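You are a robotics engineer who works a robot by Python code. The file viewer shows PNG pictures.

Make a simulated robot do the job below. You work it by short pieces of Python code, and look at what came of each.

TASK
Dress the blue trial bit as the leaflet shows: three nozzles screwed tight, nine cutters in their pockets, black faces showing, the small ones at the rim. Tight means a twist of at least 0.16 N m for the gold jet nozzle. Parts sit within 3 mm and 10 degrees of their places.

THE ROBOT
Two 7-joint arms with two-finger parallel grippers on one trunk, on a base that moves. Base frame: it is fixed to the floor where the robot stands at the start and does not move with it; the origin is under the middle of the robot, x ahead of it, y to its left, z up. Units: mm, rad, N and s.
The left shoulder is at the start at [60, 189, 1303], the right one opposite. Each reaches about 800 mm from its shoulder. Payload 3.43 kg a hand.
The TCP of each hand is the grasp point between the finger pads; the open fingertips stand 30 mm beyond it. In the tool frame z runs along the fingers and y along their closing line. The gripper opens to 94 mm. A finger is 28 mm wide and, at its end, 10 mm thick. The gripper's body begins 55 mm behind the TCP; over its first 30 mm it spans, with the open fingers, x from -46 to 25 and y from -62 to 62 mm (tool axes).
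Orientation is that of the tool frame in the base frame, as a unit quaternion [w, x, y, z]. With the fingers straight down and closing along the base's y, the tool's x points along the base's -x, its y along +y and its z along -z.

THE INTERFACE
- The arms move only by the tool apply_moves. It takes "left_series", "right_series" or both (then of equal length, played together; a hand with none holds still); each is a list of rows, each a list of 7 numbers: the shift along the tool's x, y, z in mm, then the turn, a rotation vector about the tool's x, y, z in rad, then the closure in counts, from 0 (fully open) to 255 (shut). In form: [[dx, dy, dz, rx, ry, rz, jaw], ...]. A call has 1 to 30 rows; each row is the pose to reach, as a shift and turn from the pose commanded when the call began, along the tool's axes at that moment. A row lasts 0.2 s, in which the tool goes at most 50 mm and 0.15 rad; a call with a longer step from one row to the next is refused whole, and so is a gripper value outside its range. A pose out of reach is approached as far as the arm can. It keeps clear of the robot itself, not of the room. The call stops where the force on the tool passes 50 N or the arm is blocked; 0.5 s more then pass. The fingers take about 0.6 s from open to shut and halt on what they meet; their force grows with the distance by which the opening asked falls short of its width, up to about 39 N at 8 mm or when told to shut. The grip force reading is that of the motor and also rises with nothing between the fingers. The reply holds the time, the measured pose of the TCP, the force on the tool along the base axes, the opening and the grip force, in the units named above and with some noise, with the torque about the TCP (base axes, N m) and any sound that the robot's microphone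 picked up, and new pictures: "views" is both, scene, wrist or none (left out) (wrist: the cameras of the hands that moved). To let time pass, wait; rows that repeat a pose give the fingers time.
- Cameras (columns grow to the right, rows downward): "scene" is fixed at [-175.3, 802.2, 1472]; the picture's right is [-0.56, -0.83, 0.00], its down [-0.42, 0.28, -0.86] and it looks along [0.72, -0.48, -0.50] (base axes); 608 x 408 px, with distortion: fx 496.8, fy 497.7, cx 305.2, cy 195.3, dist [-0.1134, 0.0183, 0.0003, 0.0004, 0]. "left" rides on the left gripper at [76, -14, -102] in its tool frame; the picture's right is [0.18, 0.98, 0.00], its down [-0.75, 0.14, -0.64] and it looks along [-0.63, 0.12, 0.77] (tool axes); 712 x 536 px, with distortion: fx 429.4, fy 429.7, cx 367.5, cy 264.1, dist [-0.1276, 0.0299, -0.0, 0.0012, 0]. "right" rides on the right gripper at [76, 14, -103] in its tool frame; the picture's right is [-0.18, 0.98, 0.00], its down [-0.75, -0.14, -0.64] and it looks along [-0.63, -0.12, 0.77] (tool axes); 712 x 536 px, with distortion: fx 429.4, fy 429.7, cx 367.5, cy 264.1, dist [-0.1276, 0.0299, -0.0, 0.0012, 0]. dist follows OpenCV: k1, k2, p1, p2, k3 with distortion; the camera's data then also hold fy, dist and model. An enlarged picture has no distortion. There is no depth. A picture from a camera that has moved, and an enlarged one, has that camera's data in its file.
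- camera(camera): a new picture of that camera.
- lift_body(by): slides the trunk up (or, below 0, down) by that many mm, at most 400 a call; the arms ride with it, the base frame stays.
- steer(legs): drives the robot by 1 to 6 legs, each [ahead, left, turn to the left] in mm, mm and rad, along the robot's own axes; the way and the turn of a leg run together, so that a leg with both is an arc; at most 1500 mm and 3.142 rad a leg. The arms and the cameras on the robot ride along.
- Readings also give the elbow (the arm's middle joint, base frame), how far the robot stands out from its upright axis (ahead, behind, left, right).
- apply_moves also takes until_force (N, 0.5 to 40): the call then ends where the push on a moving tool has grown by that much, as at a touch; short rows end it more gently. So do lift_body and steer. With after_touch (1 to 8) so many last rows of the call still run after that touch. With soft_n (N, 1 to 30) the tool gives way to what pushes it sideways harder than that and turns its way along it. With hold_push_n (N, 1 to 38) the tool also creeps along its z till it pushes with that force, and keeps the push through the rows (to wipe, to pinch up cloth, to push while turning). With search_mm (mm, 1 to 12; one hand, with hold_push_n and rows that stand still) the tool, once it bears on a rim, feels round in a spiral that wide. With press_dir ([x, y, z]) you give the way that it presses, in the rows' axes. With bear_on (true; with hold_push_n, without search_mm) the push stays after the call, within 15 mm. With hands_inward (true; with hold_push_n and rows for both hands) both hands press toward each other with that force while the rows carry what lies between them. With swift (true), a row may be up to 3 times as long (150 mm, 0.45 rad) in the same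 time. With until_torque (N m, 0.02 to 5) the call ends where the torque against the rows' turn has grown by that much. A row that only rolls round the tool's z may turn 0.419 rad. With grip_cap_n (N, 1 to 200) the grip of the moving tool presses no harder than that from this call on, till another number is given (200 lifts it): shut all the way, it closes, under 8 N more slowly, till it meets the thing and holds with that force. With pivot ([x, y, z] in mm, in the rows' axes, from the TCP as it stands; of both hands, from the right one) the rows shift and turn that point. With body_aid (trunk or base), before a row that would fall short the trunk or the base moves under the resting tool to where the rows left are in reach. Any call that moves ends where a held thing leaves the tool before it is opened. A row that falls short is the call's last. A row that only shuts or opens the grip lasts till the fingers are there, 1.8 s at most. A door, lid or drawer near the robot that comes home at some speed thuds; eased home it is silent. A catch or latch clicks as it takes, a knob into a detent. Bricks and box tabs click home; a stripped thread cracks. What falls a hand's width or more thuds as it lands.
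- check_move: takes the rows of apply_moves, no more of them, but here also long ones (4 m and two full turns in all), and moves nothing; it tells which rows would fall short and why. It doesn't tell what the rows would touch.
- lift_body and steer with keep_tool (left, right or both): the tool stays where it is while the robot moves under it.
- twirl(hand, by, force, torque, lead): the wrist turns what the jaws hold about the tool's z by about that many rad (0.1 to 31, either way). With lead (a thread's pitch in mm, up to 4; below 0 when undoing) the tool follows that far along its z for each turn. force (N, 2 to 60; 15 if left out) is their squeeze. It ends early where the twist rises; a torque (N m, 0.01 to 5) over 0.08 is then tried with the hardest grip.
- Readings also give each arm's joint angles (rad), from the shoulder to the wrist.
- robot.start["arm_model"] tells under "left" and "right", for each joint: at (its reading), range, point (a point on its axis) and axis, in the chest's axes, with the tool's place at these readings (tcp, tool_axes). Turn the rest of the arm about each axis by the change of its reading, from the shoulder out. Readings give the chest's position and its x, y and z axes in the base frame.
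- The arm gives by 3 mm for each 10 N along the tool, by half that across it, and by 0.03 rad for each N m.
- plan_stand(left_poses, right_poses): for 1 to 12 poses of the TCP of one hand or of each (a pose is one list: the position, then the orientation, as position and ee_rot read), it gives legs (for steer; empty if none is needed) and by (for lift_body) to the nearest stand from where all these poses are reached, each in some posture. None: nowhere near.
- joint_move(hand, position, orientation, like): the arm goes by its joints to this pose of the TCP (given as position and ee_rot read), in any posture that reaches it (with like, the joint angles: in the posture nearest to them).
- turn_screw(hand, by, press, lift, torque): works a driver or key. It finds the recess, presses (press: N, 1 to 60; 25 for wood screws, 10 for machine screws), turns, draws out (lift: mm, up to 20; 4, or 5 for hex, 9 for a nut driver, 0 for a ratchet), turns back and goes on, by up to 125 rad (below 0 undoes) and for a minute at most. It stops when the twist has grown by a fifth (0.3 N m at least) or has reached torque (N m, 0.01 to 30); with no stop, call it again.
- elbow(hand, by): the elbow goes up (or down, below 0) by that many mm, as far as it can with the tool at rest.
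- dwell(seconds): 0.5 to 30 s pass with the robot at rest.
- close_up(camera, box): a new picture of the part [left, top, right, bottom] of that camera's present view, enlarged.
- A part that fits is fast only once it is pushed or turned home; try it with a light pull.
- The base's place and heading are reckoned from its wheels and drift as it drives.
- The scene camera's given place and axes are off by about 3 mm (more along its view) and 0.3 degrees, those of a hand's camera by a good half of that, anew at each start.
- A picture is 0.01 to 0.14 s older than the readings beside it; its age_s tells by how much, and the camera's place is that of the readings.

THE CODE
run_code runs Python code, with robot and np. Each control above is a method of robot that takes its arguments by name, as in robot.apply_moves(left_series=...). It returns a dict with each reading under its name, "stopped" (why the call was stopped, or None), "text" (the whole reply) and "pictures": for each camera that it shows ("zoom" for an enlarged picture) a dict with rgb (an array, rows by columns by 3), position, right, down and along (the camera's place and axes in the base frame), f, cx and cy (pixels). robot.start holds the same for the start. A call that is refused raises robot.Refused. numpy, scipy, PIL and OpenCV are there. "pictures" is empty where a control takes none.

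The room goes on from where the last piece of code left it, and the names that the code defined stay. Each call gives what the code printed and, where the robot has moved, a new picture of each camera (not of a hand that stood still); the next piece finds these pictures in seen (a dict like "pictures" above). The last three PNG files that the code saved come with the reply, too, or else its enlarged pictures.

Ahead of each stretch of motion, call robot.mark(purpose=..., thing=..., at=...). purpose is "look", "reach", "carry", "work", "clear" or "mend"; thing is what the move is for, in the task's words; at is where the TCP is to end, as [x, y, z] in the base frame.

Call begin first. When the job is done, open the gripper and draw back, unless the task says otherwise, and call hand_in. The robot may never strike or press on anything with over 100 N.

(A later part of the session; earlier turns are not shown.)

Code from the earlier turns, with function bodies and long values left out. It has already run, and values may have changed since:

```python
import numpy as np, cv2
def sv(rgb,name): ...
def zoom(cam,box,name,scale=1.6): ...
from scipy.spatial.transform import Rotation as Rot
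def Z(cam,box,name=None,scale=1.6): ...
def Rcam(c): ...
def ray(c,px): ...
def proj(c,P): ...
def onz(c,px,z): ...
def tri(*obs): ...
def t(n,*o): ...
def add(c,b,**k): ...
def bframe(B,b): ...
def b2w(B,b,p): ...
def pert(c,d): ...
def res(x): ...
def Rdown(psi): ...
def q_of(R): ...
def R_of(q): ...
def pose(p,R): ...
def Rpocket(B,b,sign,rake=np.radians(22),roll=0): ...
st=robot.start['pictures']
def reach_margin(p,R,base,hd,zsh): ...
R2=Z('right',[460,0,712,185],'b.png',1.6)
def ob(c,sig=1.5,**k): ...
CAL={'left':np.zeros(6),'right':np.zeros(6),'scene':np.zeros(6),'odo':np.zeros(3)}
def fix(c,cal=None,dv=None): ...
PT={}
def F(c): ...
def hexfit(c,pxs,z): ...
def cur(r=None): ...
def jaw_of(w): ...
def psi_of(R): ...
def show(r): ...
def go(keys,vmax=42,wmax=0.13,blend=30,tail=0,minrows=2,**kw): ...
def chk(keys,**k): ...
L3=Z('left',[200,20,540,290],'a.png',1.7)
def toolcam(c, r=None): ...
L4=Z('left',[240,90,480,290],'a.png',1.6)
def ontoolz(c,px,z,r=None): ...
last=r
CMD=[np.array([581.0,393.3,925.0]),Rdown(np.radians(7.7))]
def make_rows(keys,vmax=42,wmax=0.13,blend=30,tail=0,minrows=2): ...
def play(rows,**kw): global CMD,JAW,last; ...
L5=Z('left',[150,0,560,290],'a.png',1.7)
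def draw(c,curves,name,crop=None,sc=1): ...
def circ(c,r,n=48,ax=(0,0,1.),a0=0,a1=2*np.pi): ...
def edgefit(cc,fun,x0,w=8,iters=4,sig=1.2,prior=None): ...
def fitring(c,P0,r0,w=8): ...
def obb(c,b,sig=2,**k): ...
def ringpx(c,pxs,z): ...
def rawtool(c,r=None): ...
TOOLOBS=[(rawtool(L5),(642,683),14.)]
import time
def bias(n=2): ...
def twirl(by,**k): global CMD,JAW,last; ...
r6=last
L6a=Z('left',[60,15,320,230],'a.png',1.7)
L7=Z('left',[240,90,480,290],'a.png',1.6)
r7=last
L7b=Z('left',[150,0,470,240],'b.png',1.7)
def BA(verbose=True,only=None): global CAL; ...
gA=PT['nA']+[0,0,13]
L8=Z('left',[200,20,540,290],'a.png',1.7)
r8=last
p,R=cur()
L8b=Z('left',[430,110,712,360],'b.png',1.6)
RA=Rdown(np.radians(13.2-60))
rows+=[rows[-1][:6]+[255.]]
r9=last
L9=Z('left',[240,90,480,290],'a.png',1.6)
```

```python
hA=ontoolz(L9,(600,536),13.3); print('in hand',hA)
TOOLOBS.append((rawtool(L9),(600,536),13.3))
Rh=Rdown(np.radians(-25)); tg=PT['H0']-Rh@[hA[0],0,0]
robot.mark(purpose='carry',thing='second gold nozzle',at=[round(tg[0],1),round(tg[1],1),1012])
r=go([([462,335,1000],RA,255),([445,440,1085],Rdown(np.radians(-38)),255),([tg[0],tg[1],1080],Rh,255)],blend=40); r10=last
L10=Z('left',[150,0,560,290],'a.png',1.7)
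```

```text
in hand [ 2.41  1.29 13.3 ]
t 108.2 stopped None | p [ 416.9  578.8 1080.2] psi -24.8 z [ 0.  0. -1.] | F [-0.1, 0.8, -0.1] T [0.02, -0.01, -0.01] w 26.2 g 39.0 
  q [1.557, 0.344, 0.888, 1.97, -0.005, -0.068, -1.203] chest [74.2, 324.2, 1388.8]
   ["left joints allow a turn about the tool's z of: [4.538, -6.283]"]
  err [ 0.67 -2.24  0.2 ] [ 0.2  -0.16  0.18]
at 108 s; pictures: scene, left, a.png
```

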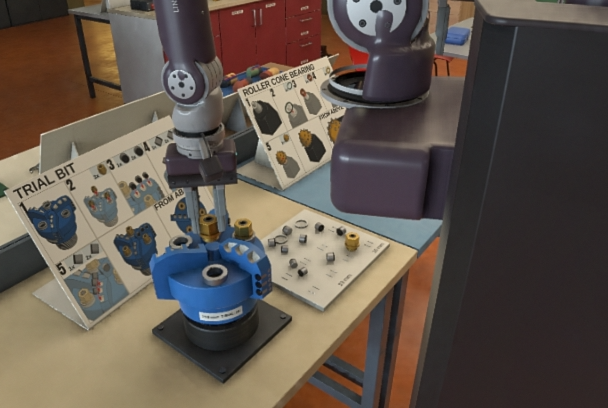

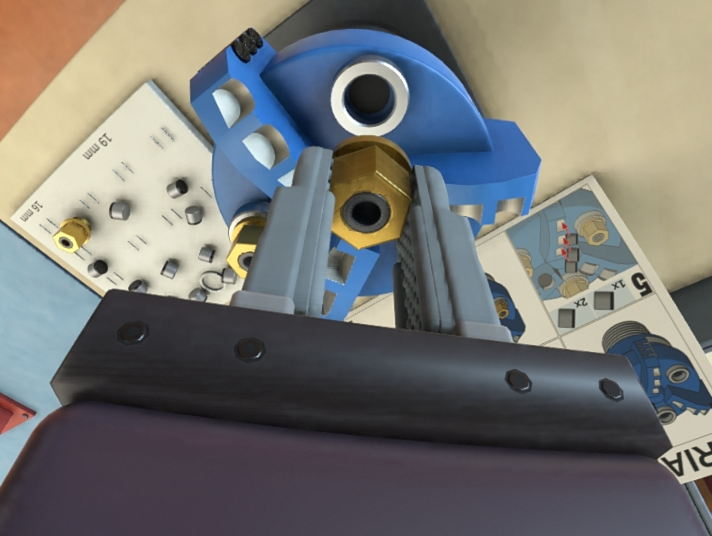

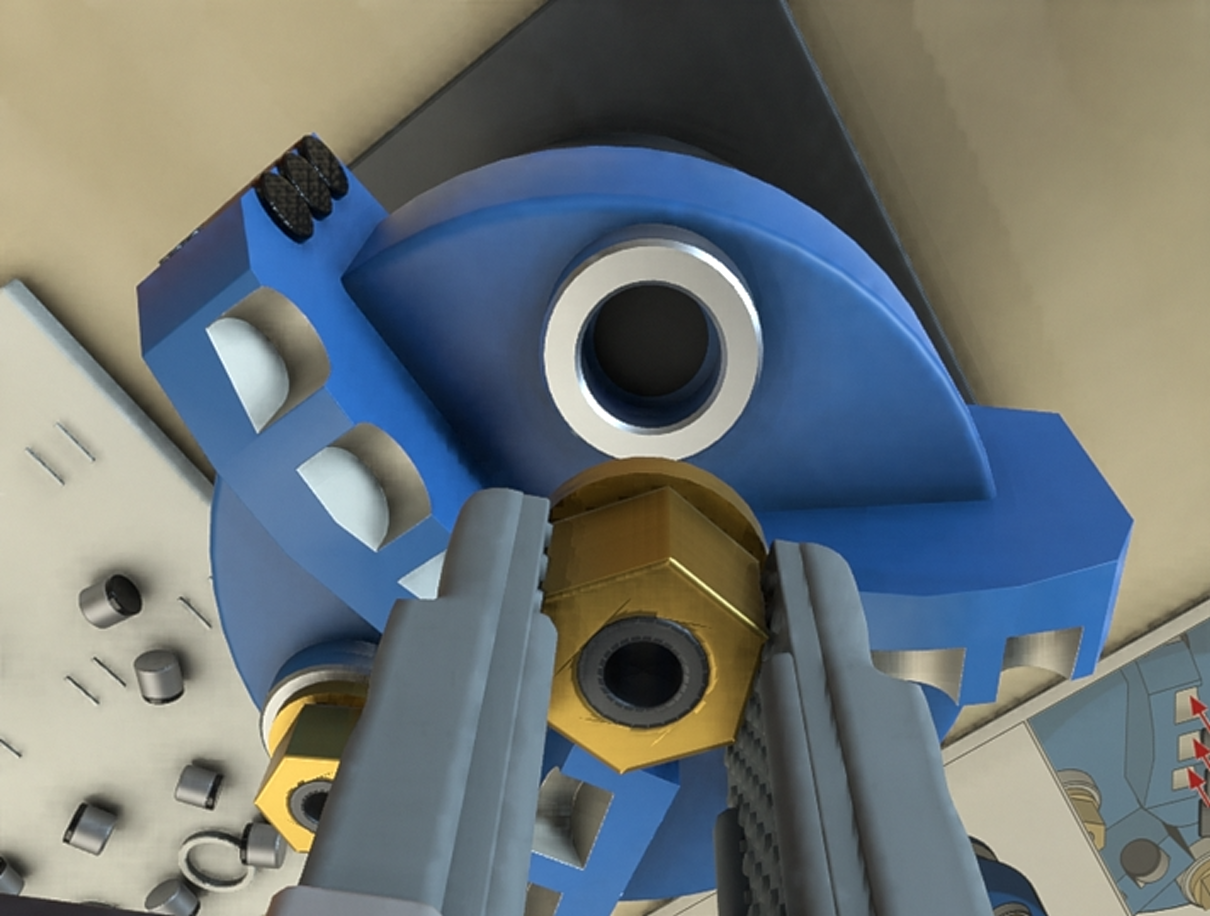

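```python
pairs=[(st['left'],robot.start),(L6a,r6),(L7,r7),(L8,r8),(L9,r9),(L10,r10),(seen['left'],r10)]
Ts=[];Rs_=[]
for c,r_ in pairs:
    p,R=cur(r_); Ts.append(R.T@(c['position']-p)); Rs_.append(R.T@Rcam(c)); print(Ts[-1],np.round(Rs_[-1][:,2],4),np.round(Rs_[-1][:,0],4))
print(np.mean(Ts,0),np.std(Ts,0))
for i in range(4):
    r_=robot.camera(camera='left'); print(r_['pictures']['left']['position'],r_['pictures']['left']['along'],r_['pictures']['left']['age_s'],list(r_.keys()))
```

```text
[  74.7  -14.1 -103.7] [-0.63  0.12  0.77] [0.18 0.98 0.  ]
[  76.38  -12.66 -103.17] [-0.63  0.12  0.77] [ 0.18  0.98 -0.  ]
[  75.33  -12.59 -103.61] [-0.63  0.12  0.77] [0.19 0.98 0.  ]
[  76.67  -10.4  -100.82] [-0.63  0.12  0.77] [0.18 0.98 0.  ]
[  77.2   -13.07 -102.1 ] [-0.63  0.12  0.77] [0.18 0.98 0.  ]
[  75.48  -10.72 -103.23] [-0.63  0.12  0.77] [0.18 0.98 0.  ]
[  75.48  -10.72 -103.23] [-0.63  0.12  0.77] [0.18 0.98 0.  ]
[  75.89  -12.04 -102.84] [0.81 1.32 0.96]
[ 343.6  600.4 1183.3] [ 0.63 -0.16 -0.76] 0.122 ['stopped', 'text', 'taken', 'pictures']
[ 343.6  600.4 1183.3] [ 0.63 -0.16 -0.76] 0.122 ['stopped', 'text', 'taken', 'pictures']
[ 343.6  600.4 1183.3] [ 0.63 -0.16 -0.76] 0.122 ['stopped', 'text', 'taken', 'pictures']
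[ 343.6  600.4 1183.3] [ 0.63 -0.16 -0.76] 0.122 ['stopped', 'text', 'taken', 'pictures']
at 108 s; pictures: none, as the robot has not moved
```

```python
TM=np.array([76.,-14.,-102.5]); RM=Rot.from_matrix(np.array(Rs_[:6])).mean().as_matrix(); print(np.round(RM,4))
def tcp(c):
    R=Rcam(c)@RM.T; return np.array(c['position'])-R@TM,R
def rawtool(c,r=None):
    c2={k:v for k,v in c.items() if k!='dv'}; c2['position']=TM.copy(); c2['right'],c2['down'],c2['along']=RM.T; return c2
def toolcam(c,r=None): return pert(rawtool(c),CAL['left'])
def here():
    time.sleep(0.8); return tcp(robot.camera(camera='left')['pictures']['left'])
for c in (L3,L4,L5,L6a,L7,L8,L9,L10):
    p,R=tcp(c); print(p,'%.2f'%psi_of(R),np.round(R[:,2]*1000,1))
TOOLOBS=[(rawtool(L5),(642,683),12.),(rawtool(L9),(600,536),13.)]
obb(L10,0,2,FO=(249,270),BO=(142,356),BG=(137,288),P3fo=(262,286),P3bo=(205,329),P3bi=(258,433),P3fi=(326,386),P2fo=(357,423),P2bo=(297,469),P2bi=(376,551),P2fi=(433,515),P1bo=(398,582))
obb(L10,2,2,BG=(1133,520),BO=(1118,561),FO=(1094,675),P3bo=(1083,627),P3bi=(1007,638),P3fo=(1070,679),P3fi=(996,703),P2bo=(964,648),P2fo=(959,706))
obb(L10,1,2,B0=(680,787),P1bi=(612,795),P1bo=(584,870))
ob(L10,2,NL=(7,287)); ob(L10,3,c2=(110,601),c3=(159,677),c4=(198,786),c6=(90,828))
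ob(L10,2,H0=ringpx(L10,[(575,355),(728,350),(652,278),(650,434)],969)); ringpx(L10,[(546,355),(758,350),(654,246),(650,460)],969)
BA(only=('H','N','n','b2'))
print('in hand',ontoolz(L10,(644,672),13.),ontoolz(L5,(642,683),12.))
```

```text
[[ 0.18 -0.75 -0.63]
 [ 0.98  0.14  0.12]
 [ 0.   -0.64  0.77]]
[580.51 391.5  907.8 ] 7.09 [   -2.8     0.3 -1000. ]
[580.22 395.16 840.81] 7.84 [    0.4    -0.7 -1000. ]
[ 481.18  493.28 1082.68] 70.06 [   -1.7     2.6 -1000. ]
[ 480.72  493.73 1010.3 ] -111.47 [    3.1     4.7 -1000. ]
[ 479.67  494.65 1008.3 ] -56.19 [   -3.4     2.  -1000. ]
[464.42 325.8  868.95] -47.27 [    1.6     3.2 -1000. ]
[463.56 327.06 841.26] -46.81 [   -1.6     0.9 -1000. ]
[ 418.99  581.46 1081.15] -24.82 [    5.2     2.4 -1000. ]
ring [415.95 584.11  14.01] [-0.02 -0.02  0.02  0.02]
ring [415.94 584.18  19.28] [ 0.07  0.07 -0.07 -0.06]
cost 64.76987022408247 n 619
left [ 0.85  0.81 -2.07] [ 0.1  -0.17 -0.15]
right [0.49 0.01 2.53] [ 0.09 -0.09  0.08]
scene [-2.16 -0.76 -6.24] [-0.44  0.03  0.21]
odo [0.43 1.61] 0.023768114799184965
left sd [0.22 0.72 0.94] [0.06 0.07 0.07]
H0 [414.03 582.93 967.82] [0.4  0.41 1.21]
H1 [480.82 493.98 967.25] [0.39 0.32 1.21]
H2 [525.34 596.52 966.59] [0.81 0.48 1.49]
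N1 [480.58 494.41 992.18] [0.43 0.38 1.27]
NL [399.71 373.51 789.96] [0.42 0.45 1.32]
NR [487.79 118.63 789.11] [0.71 0.72 1.58]
b2BG [467.48 668.11 969.34] [0.87 0.56 1.51]
b2BO [466.74 660.87 984.8 ] [0.89 0.54 1.51]
b2F0 [475.98 572.52 981.65] [0.4  0.35 1.23]
b2FO [491.83 656.13 984.71] [0.88 0.47 1.36]
b2P1fi [477.5  581.69 984.01] [0.39 0.36 1.22]
b2P2bo [473.43 629.97 992.97] [0.85 0.45 1.36]
b2P2fo [486.14 627.77 993.72] [0.93 0.45 1.38]
b2P3bi [473.35 637.98 992.42] [0.81 0.45 1.34]
b2P3bo [479.09 653.88 985.7 ] [0.81 0.47 1.34]
b2P3fi [488.01 634.96 992.28] [0.93 0.46 1.38]
b2P3fo [490.62 651.14 986.4 ] [0.9  0.47 1.37]
nA [461.15 325.32 826.43] [0.39 0.38 1.29]
nB [580.48 392.35 827.58] [0.46 0.34 1.33]
nC [519.37 207.57 826.96] [0.63 0.58 1.5 ]
max dv 0.6954968667897359 0.14260131404556686
in hand [ 1.82 -0.06 13.  ] [ 0.9  -0.12 12.  ]
at 108 s; pictures: none, as the robot has not moved
```

```python
def tcpF(c): return tcp(pert(c,c['dv'])) if 'dv' in c else tcp(c)
p,R=tcpF(L10); off=p-CMD[0]; print('refined',p,'offset to command',off)
hx=ontoolz(L10,(644,672),14.9); print(hx)
tg=PT['H0']-Rh@[hx[0],0,0]; tg[2]=1023; print(tg)
r=go([(tg-off,Rh,255)],vmax=22)
p,R=here(); print('at',p,np.round(R[:,2]*1000,1),'residual',tg-p)
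L11=Z('left',[240,90,480,290],'a.png',1.6)
draw(L11,[circ(PT['H0'],19.3,72),circ(PT['H0'],13.9,72)],'a.png')
S11=Z('scene',[180,235,250,295],'b.png',1.6)
```

```text
refined [ 418.11  580.77 1080.74] offset to command [ 1.88 -0.27  0.74]
[ 0.61  0.16 14.9 ]
[ 414.58  582.67 1023.  ]
t 109.6 stopped None | p [ 413.8  582.8 1022.2] psi -24.8 z [ 0.  0. -1.] | F [0.0, -0.1, -0.7] T [-0.02, -0.08, 0.0] w 26.2 g 38.6 
  q [1.578, 0.545, 0.96, 1.806, -0.005, -0.173, -1.223] chest [74.3, 324.6, 1388.8]
   ["left joints allow a turn about the tool's z of: [1.745, -6.283]"]
  err [ 1.09 -0.14 -0.06] [ 0.2  -0.16  0.18]
at [ 413.83  582.85 1022.65] [    3.8     2.1 -1000. ] residual [ 0.75 -0.18  0.35]
at 110 s; pictures: scene, left, a.png, b.png
```

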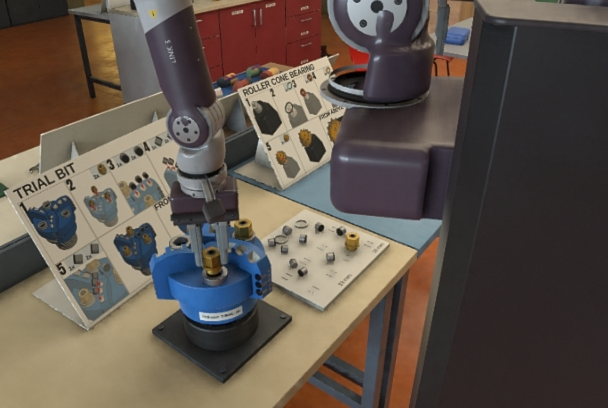

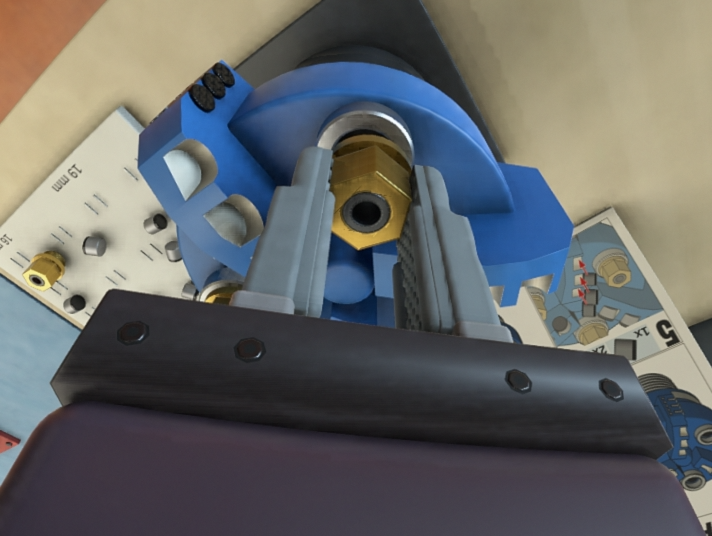

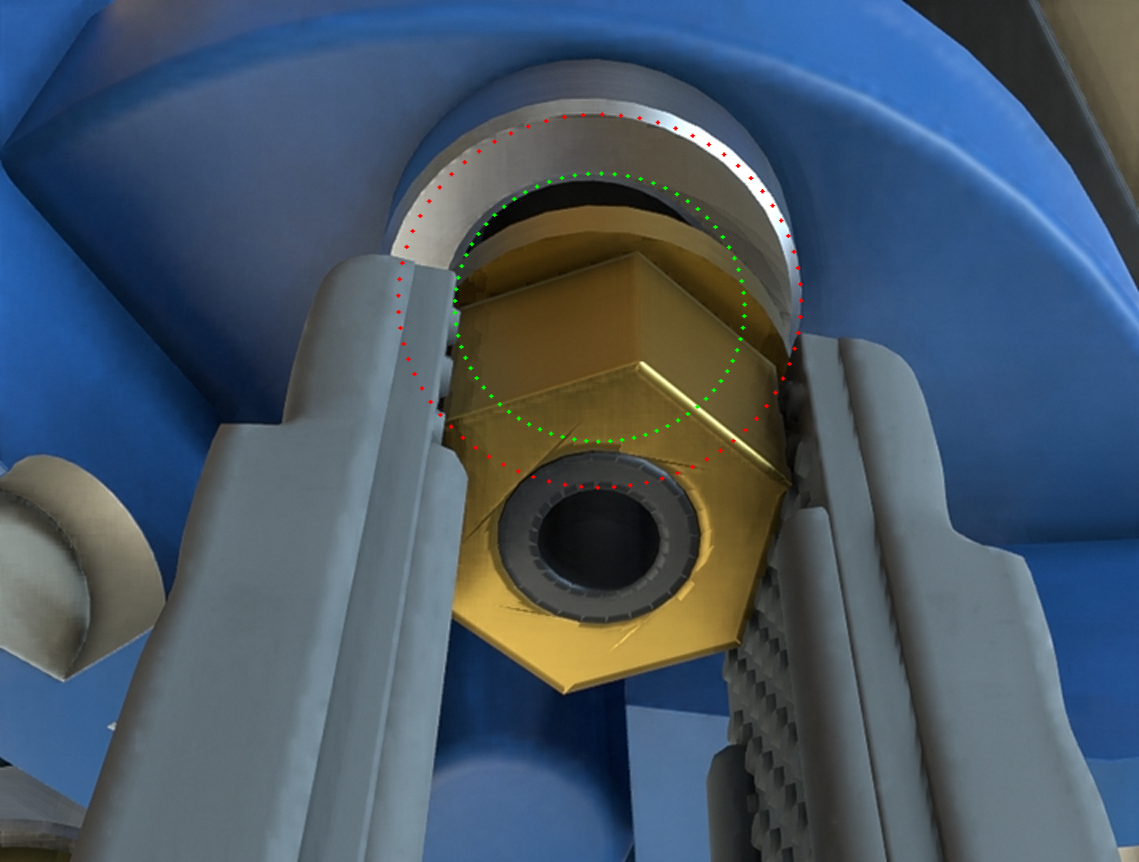

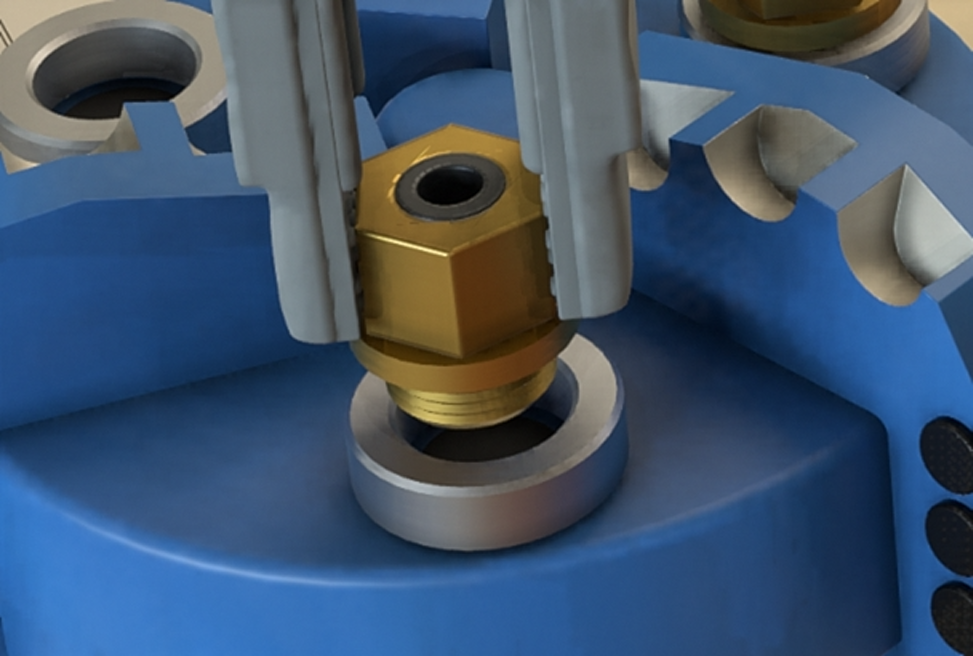

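```python
d=np.array([0.2,-1.3,0])
r=go([(CMD[0]+d+[0,0,-2],Rh,255),(CMD[0]+d+[0,0,-14],Rh,255)],vmax=2.5,blend=1,until_force=6)
print(here()[0])
S11=Z('scene',[180,235,250,295],'b.png',1.6)
```

```text
t 111.6 stopped stopped in row 8 (left hand): the force on the tool changed by as much as was asked; the commanded pose now lies on the row's line, as far along as the tool got | p [ 413.9  581.1 1011.8] psi -24.8 z [ 0.  0. -1.] | F [-0.8, 1.4, -1.4] T [-0.02, 0.02, 0.02] w 26.2 g 38.3 
  q [1.571, 0.583, 0.969, 1.773, -0.003, -0.187, -1.218] chest [73.9, 324.7, 1388.8]
   ["left joints allow a turn about the tool's z of: [1.745, -6.283]", "stopped in row 8 (left hand): the force on the tool changed by as much as was asked; the commanded pose now lies on the row's line, as far along as the tool got"]
  err [ 0.99 -0.54  3.54] [ 0.09 -0.14  0.18]
  cmd reset to measured
[ 414.48  581.98 1012.03]
at 112 s; pictures: scene, left, b.png
```

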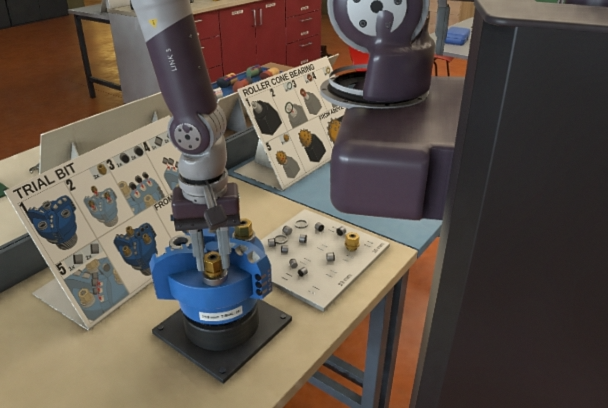

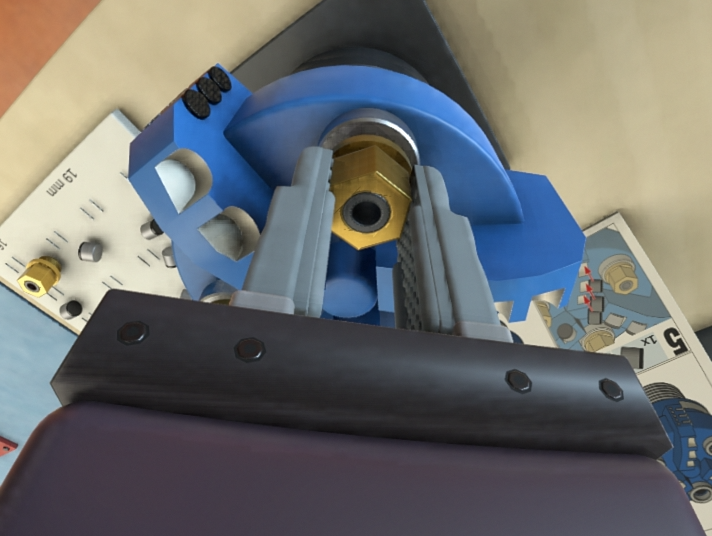

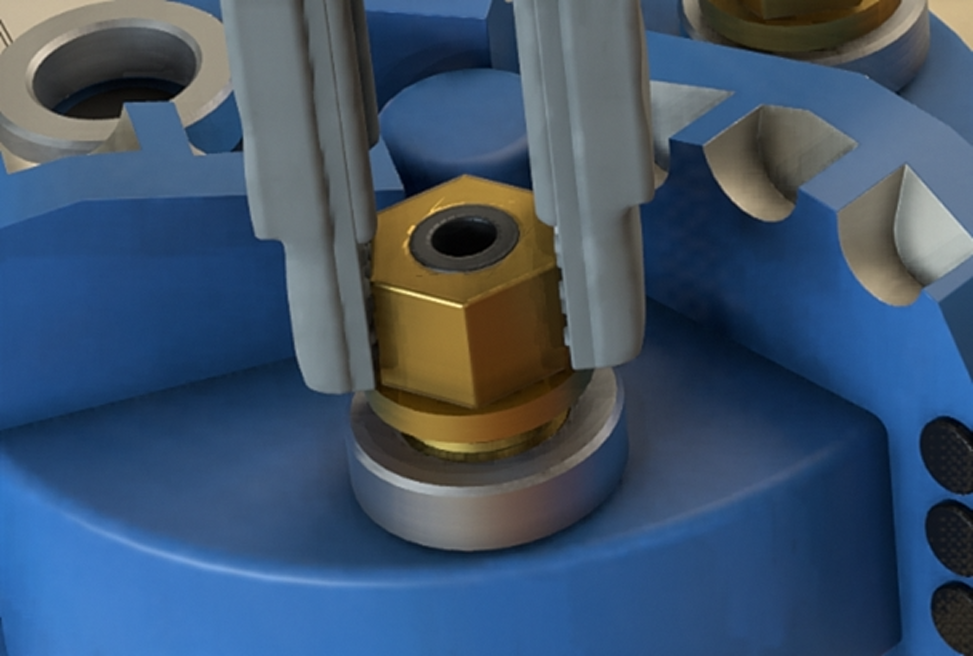

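```python
robot.mark(purpose='work',thing='second gold nozzle',at=[414.3,582,1007])
r=twirl(28,force=15,torque=0.3,lead=2.0)
print(here())
S12=Z('scene',[180,235,250,295],'b.png',1.6)
L12=Z('left',[100,0,620,330],'a.png',1.7)
```

```text
t 184.1 stopped the twist at the wrist rose to the torque asked for | p [ 414.6  582.4 1005.6] psi 29.4 z [ 0.01  0.01 -1.  ] | F [1.1, 0.0, -0.3] T [-0.01, 0.0, 0.0] w 42.0 g 0.0 
  q [1.576, 0.593, 0.995, 1.742, -0.021, -0.206, -0.258] chest [74.0, 324.5, 1388.8]
   ['fingers rolled: 18.5', 'strokes: 8', 'stopped: the twist at the wrist rose to the torque asked for']
(array([ 416.56,  583.44, 1006.25]), array([[-0.87, -0.49,  0.02],
       [-0.49,  0.87,  0.01],
       [-0.02, -0.  , -1.  ]]))
at 184 s; pictures: scene, left, b.png, a.png
```

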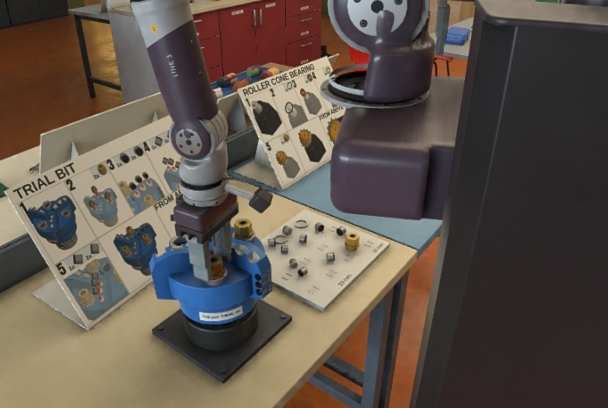

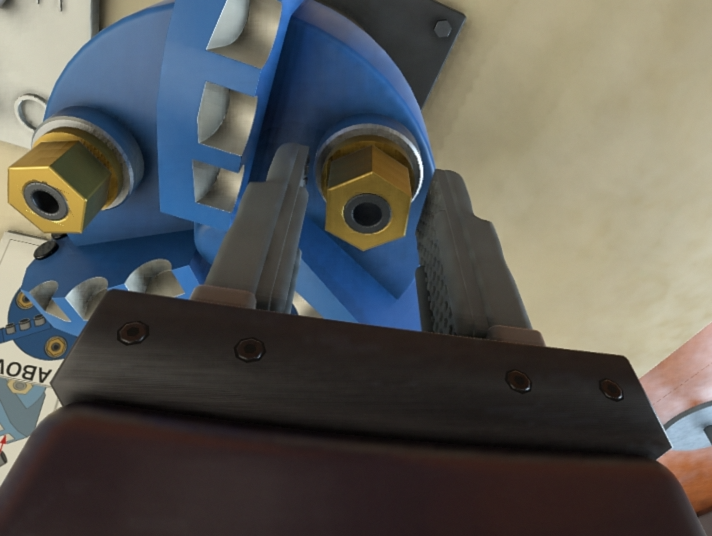

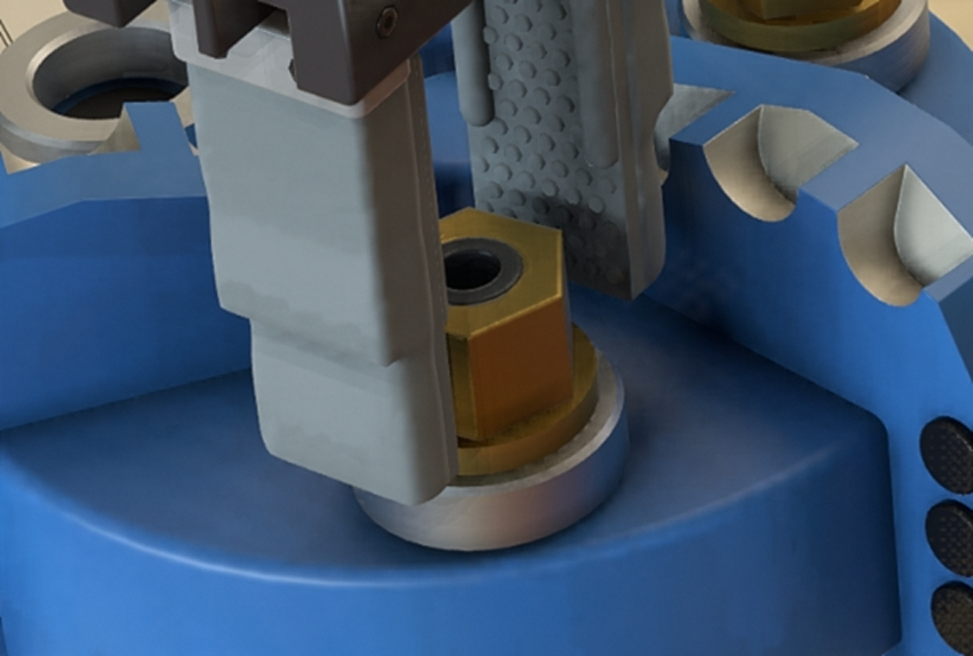

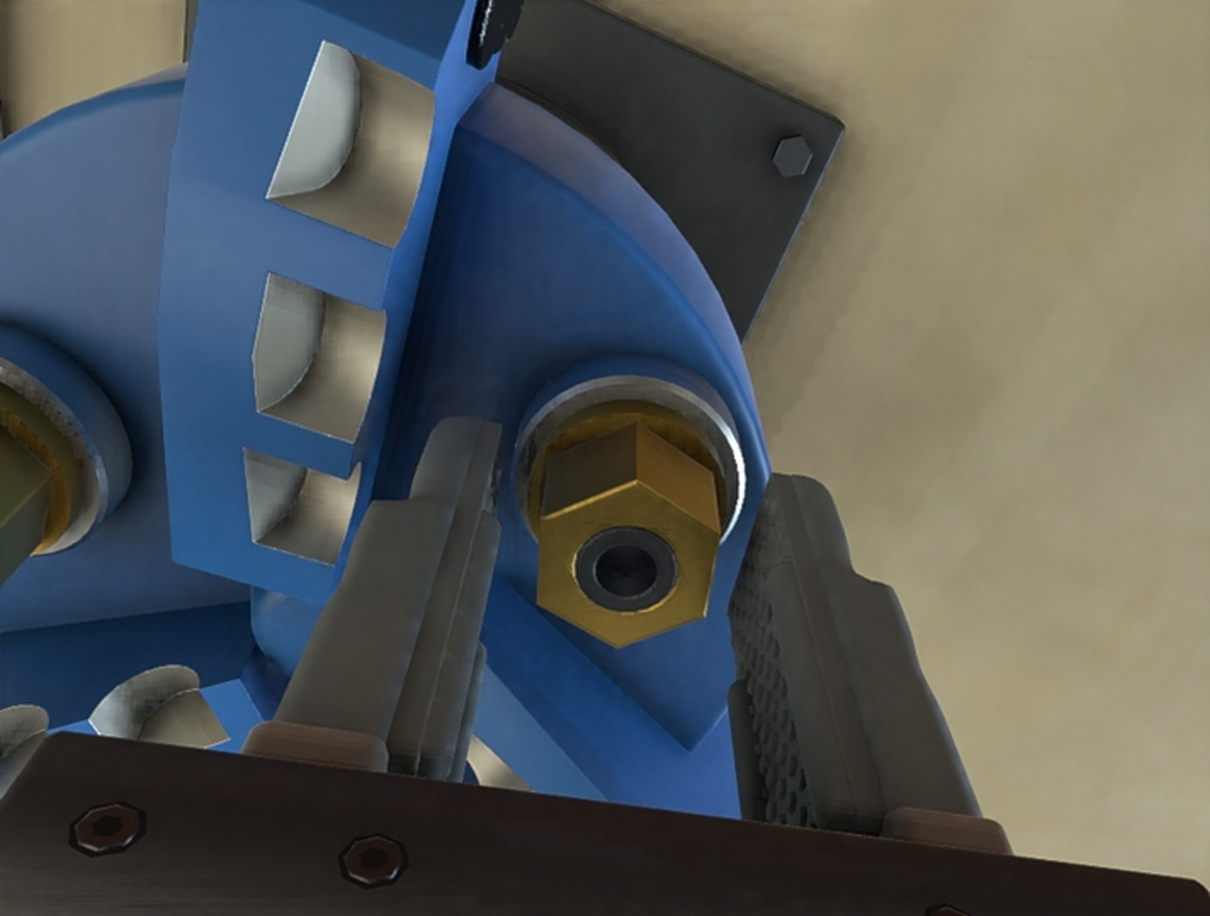

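```python
obb(L12,0,2,P3bo=(323,40),P3bi=(267,198),P3fo=(434,92),P3fi=(393,247),P2bo=(269,272),P2bi=(257,411),P2fo=(384,311),P2fi=(352,443),P1bo=(244,448),P1bi=(253,542),P1fo=(349,478),P1fi=(335,566),B0=(172,562))
obb(L12,1,2,F0=(240,680),P1fi=(200,689),P1bi=(230,739),P1fo=(89,720))
L12b=Z('left',[0,110,160,300],'c.png',1.3)
print('C',hexfit(R2,[(305,446),(361,434),(388,476),(360,527),(302,537),(279,495)],827))
p,R=cur(); p2,R2_=here(); CMD=[(p+p2)/2,Rot.from_matrix([R,R2_]).mean().as_matrix()]
RC=Rdown(np.radians(-14)); gC=PT['nC']+[0,0,14]
robot.mark(purpose='reach',thing='third gold nozzle',at=gC.round(1).tolist())
r=go([(CMD[0]+[0,0,52],Rdown(np.radians(29)),jaw_of(45)),([470,400,1050],Rdown(np.radians(5)),jaw_of(45)),(gC+[0,10,100],RC,jaw_of(45)),(gC+[0,0,28],RC,jaw_of(45))],blend=25)
print(here()[0])
L13=Z('left',[200,20,540,290],'a.png',1.7)
L13b=Z('left',[400,0,712,330],'b.png',1.7)
```

```text
C (array([519.54, 207.07, 827.  ]), array([15.48, 15.03, 15.46, 16.07, 15.35, 14.98]), np.float64(-13.65763916815492))
t 188.2 stopped None | p [518.5 208.  868. ] psi -13.9 z [ 0. -0. -1.] | F [0.3, -0.3, 0.1] T [-0.01, 0.03, 0.02] w 45.0 g 0.0 
  q [0.127, 1.452, 0.328, 1.37, 0.204, -0.014, 0.211] chest [74.4, 323.0, 1393.0]
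   ["left joints allow a turn about the tool's z of: [3.316, -5.411]"]
  err [-0.87  0.43 -0.96] [-0.03 -0.23  0.11]
[519.38 209.41 868.1 ]
at 188 s; pictures: scene, left, c.png, a.png, b.png
```

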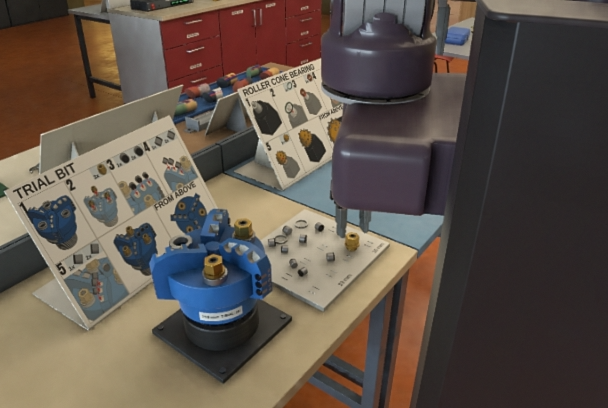

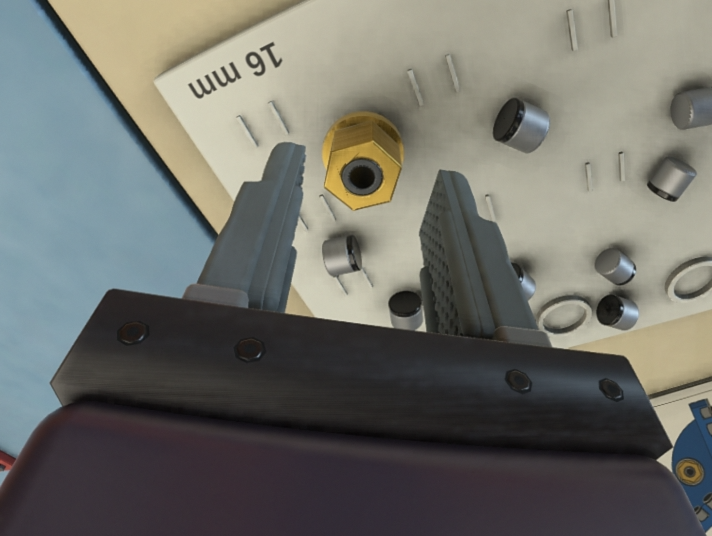

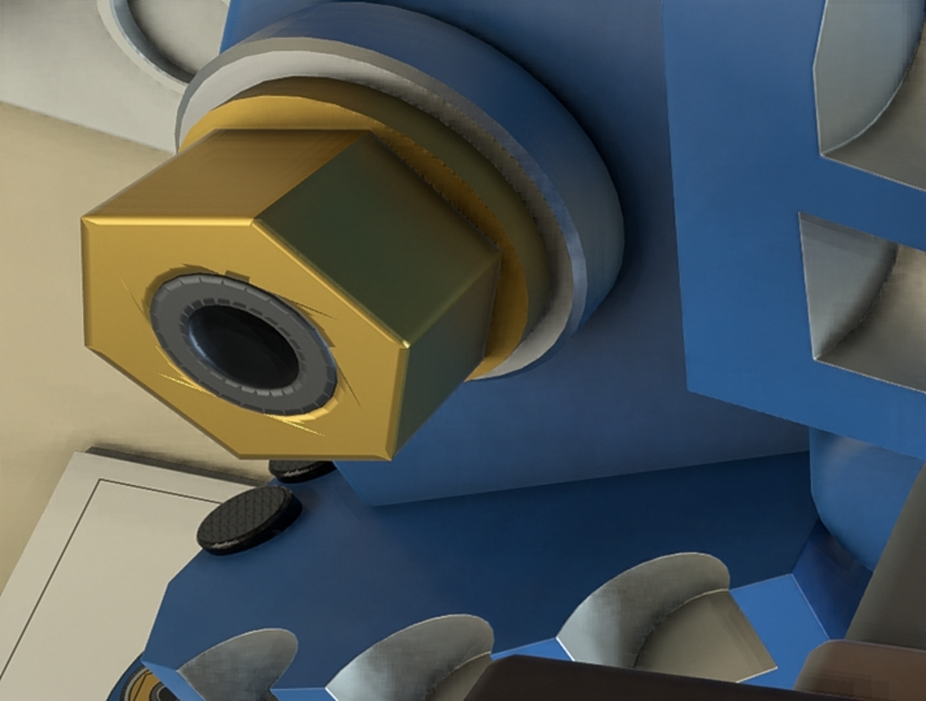

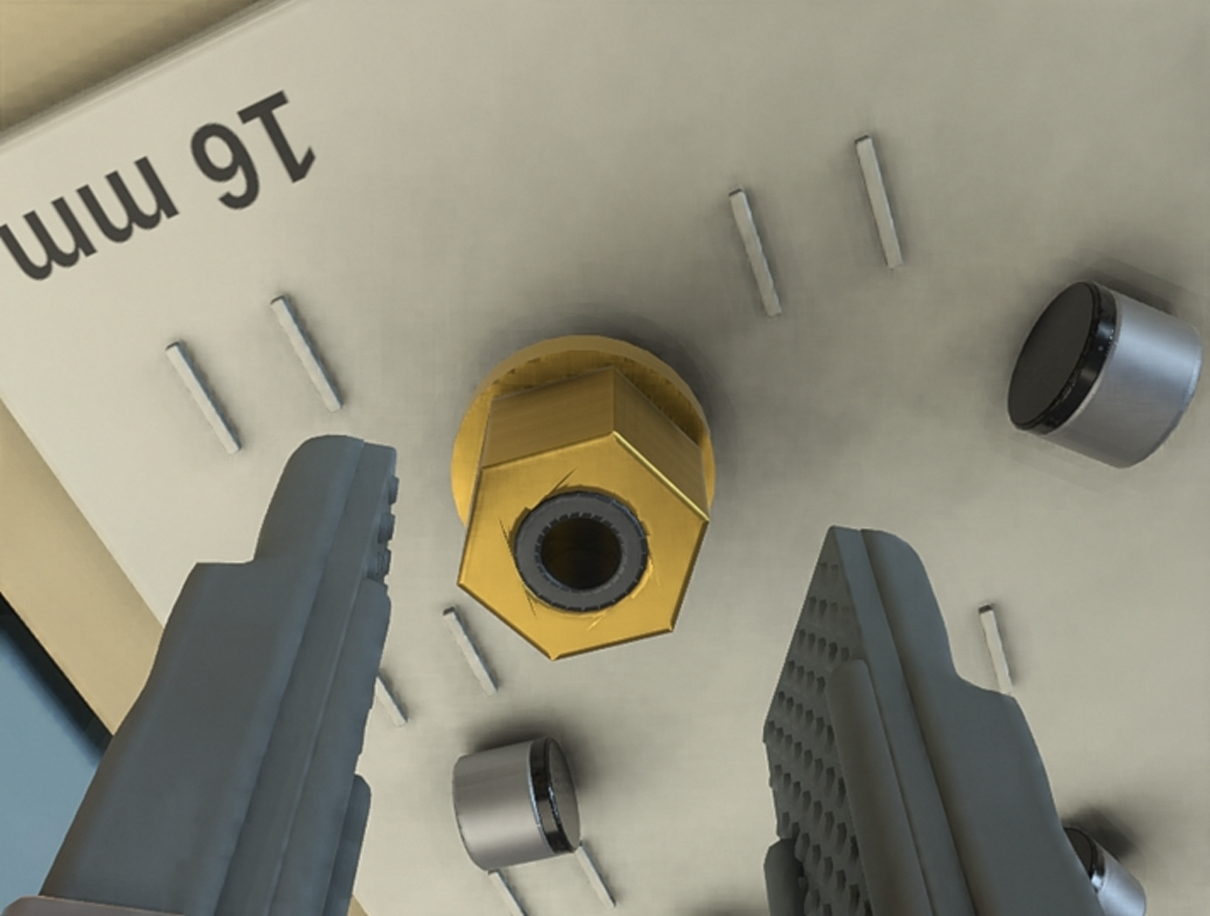

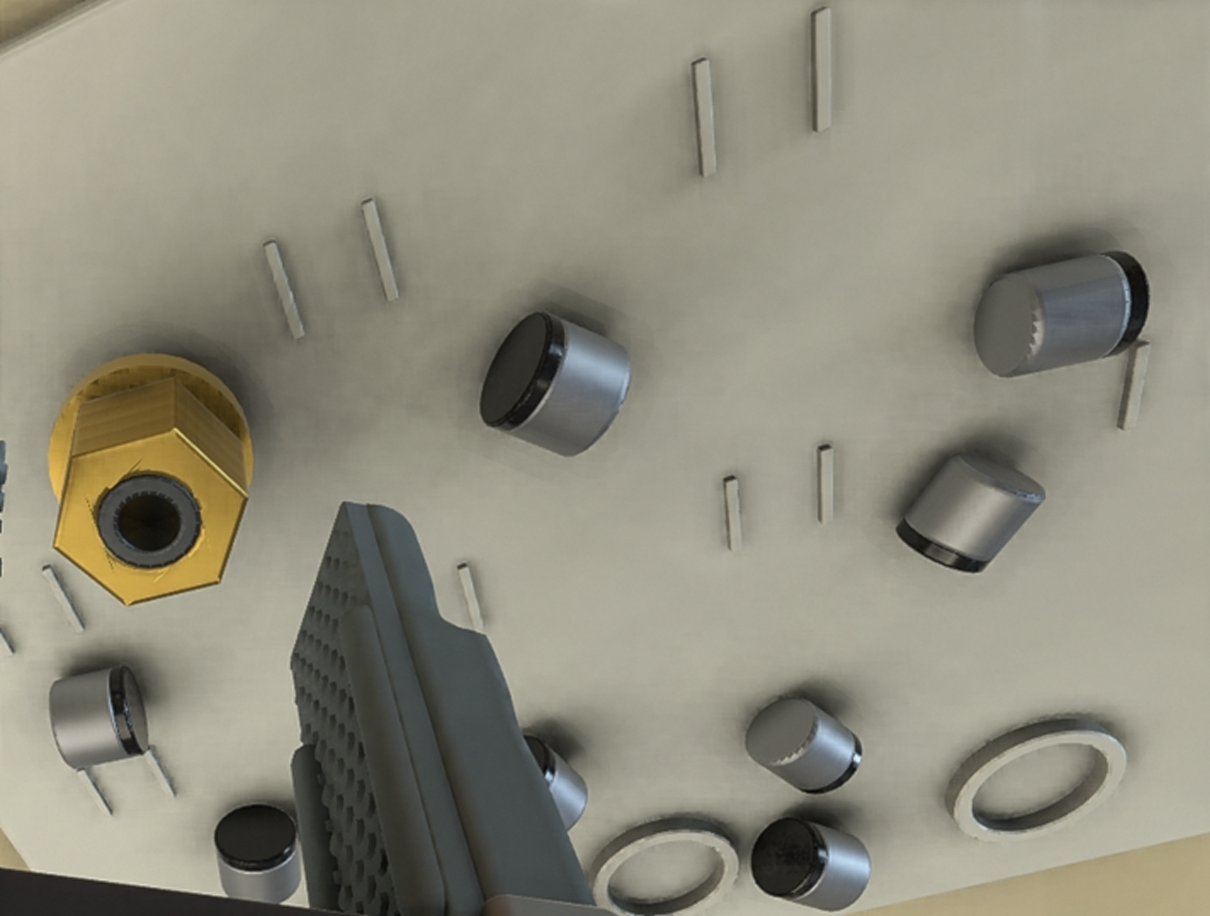

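```python
ob(L13,2,nC=(582,551)); ob(L13,4,c9=(516,803),c1=(1104,374)); ob(L13b,2,r3=(1040,780)); ob(L13b,4,c2=(1062,314),c3=(971,512),c4=(804,745),c5=(811,864))
ob(L12b,3,N1=(243,344)); obb(L12b,1,2.5,F0=(793,573),P1fi=(730,590),P1bi=(778,668),P1fo=(556,638),P2fi=(492,654),P2fo=(326,688),P3fi=(274,688),P3fo=(176,669),FO=(141,662),FG=(168,582))
tcx=toolcam(L13); P=np.array([onz(tcx,px,41.) for px in [(482,469),(615,432),(709,521),(673,631),(554,659),(458,584)]]); m=P.mean(0); d=P-m
print(m,np.hypot(d[:,0],d[:,1]),np.degrees(np.angle(np.exp(6j*np.arctan2(d[:,1],d[:,0])).mean())/6))
ang=np.angle(np.exp(6j*np.arctan2(d[:,1],d[:,0])).mean())/6
Rn=CMD[1]@Rot.from_rotvec([0,0,ang]).as_matrix()
rows=make_rows([(CMD[0]+CMD[1]@[m[0],m[1],27],Rn,jaw_of(40))],vmax=18)
rows+=[rows[-1][:6]+[255.]]
r=play(rows); print(here()[0])
L14=Z('left',[240,90,480,290],'a.png',1.6)
L14b=Z('left',[420,0,712,330],'b.png',1.7)
```

```text
[-0.79 -1.37 41.  ] [15.39 15.43 15.36 15.42 15.2  15.48] 3.324130604223473
t 189.7 stopped None | p [518.9 205.7 841.1] psi -16.9 z [-0.  0. -1.] | F [1.0, 0.5, -0.1] T [0.0, 0.0, 0.01] w 26.5 g 38.8 
  q [0.122, 1.6, 0.201, 1.335, 0.18, 0.007, 0.183] chest [74.7, 322.6, 1391.4]
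   ["left joints allow a turn about the tool's z of: [6.109, -5.411]"]
  err [-0.9  -0.34 -0.86] [0.02 0.11 0.42]
[520.21 205.85 841.94]
at 190 s; pictures: scene, left, a.png, b.png
```

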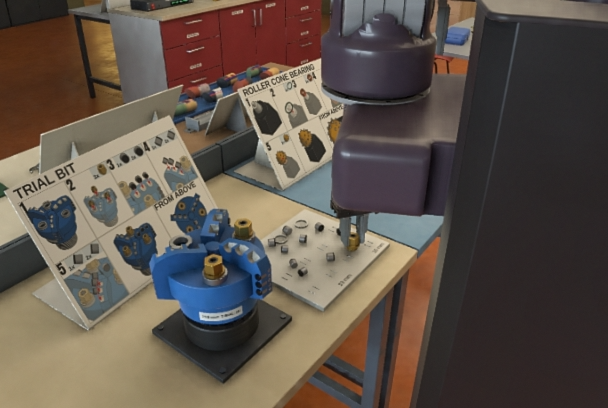

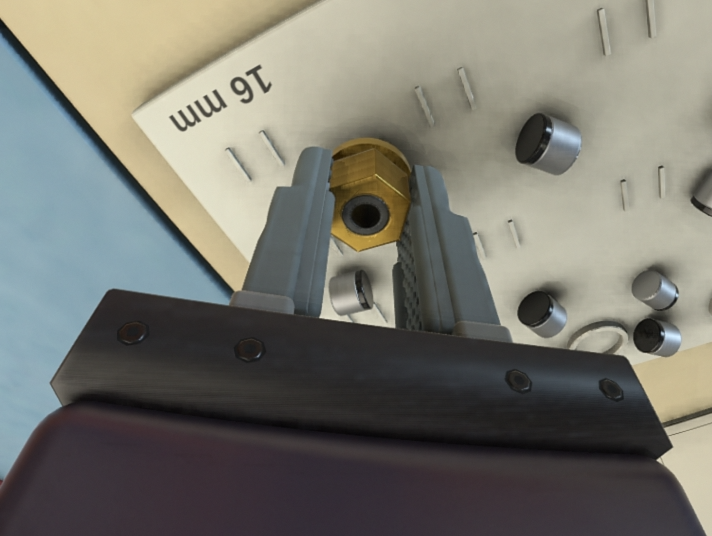

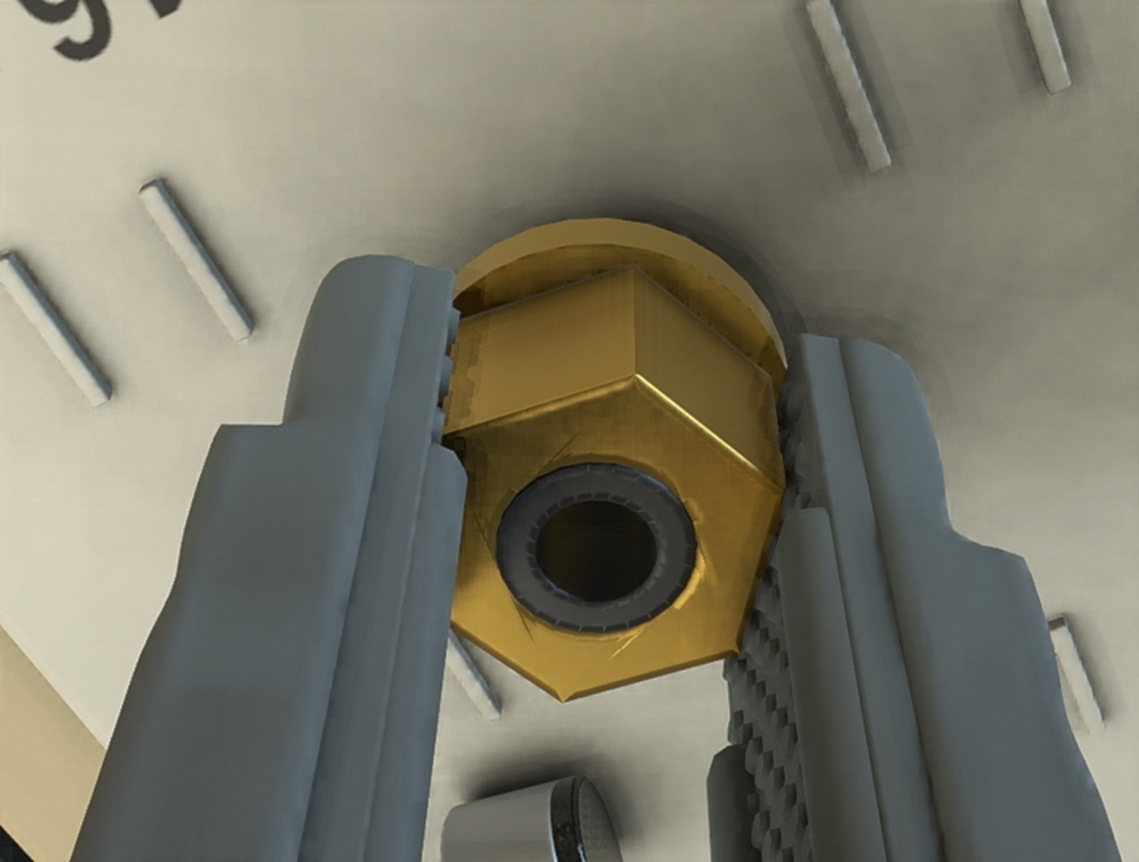

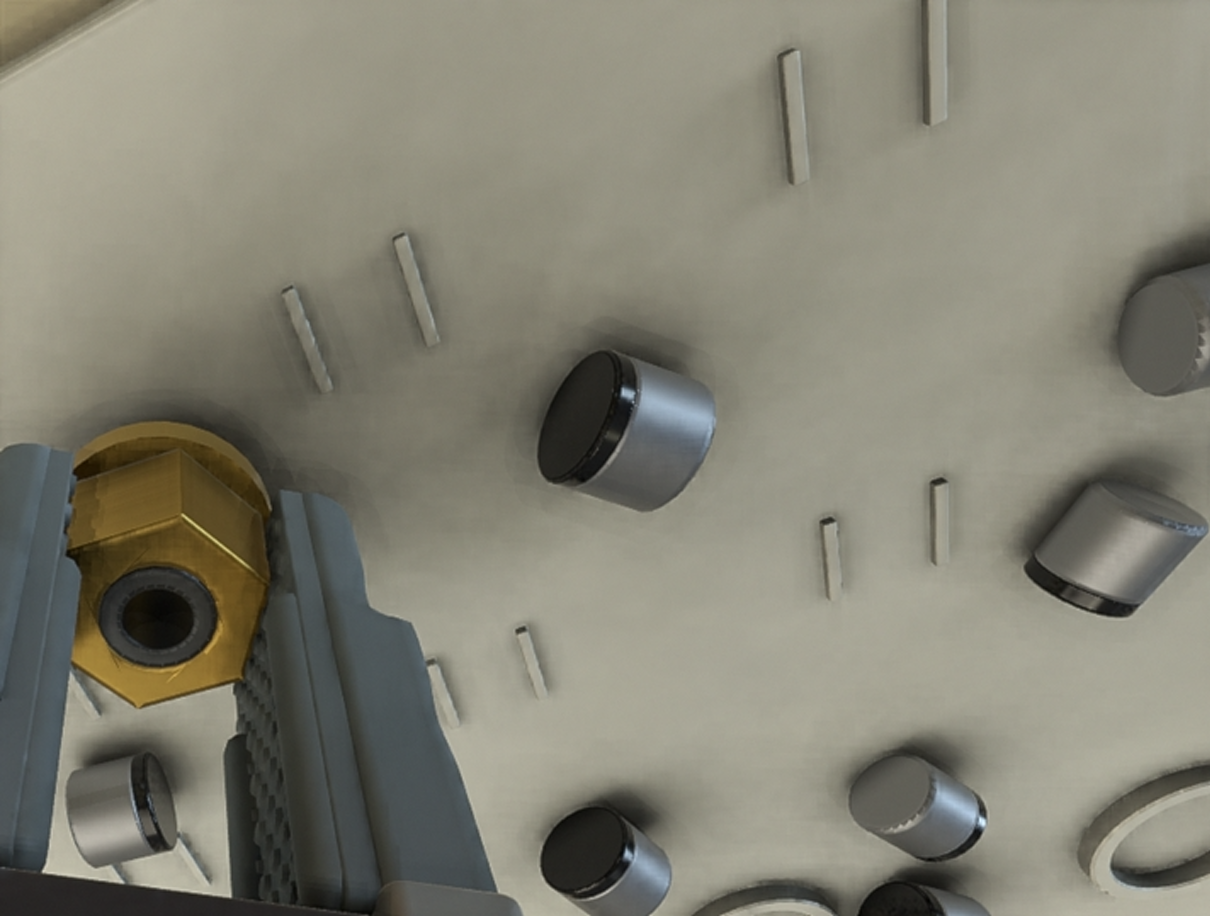

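```python
hx=ontoolz(L14,(597,548),14.5); print(hx); TOOLOBS.append((rawtool(L14),(597,548),14.5))
Rh=Rdown(np.radians(-20)); tg=PT['H2']-Rh@[hx[0],0,0]
robot.mark(purpose='carry',thing='third gold nozzle',at=[round(tg[0],1),round(tg[1],1),1012])
r=go([([520,225,960],CMD[1],255),([524,420,1085],Rh,255),([tg[0],tg[1],1078],Rh,255)],blend=45); print(here()[0])
L15=Z('left',[150,0,560,290],'a.png',1.7)
```

```text
[-0.23  0.07 14.5 ]
t 193.2 stopped None | p [ 523.   595.9 1078.6] psi -20.0 z [-0.  0. -1.] | F [0.8, -0.1, -2.3] T [0.03, 0.02, 0.01] w 26.5 g 39.3 
  q [1.365, 0.852, 0.182, 2.039, -0.01, 0.068, -0.92] chest [75.7, 326.0, 1394.8]
   ["left joints allow a turn about the tool's z of: [2.094, -4.014]"]
  err [-2.13 -0.7   0.6 ] [ 0.02  0.11 -0.04]
[ 524.03  598.7  1077.37]
at 193 s; pictures: scene, left, a.png
```

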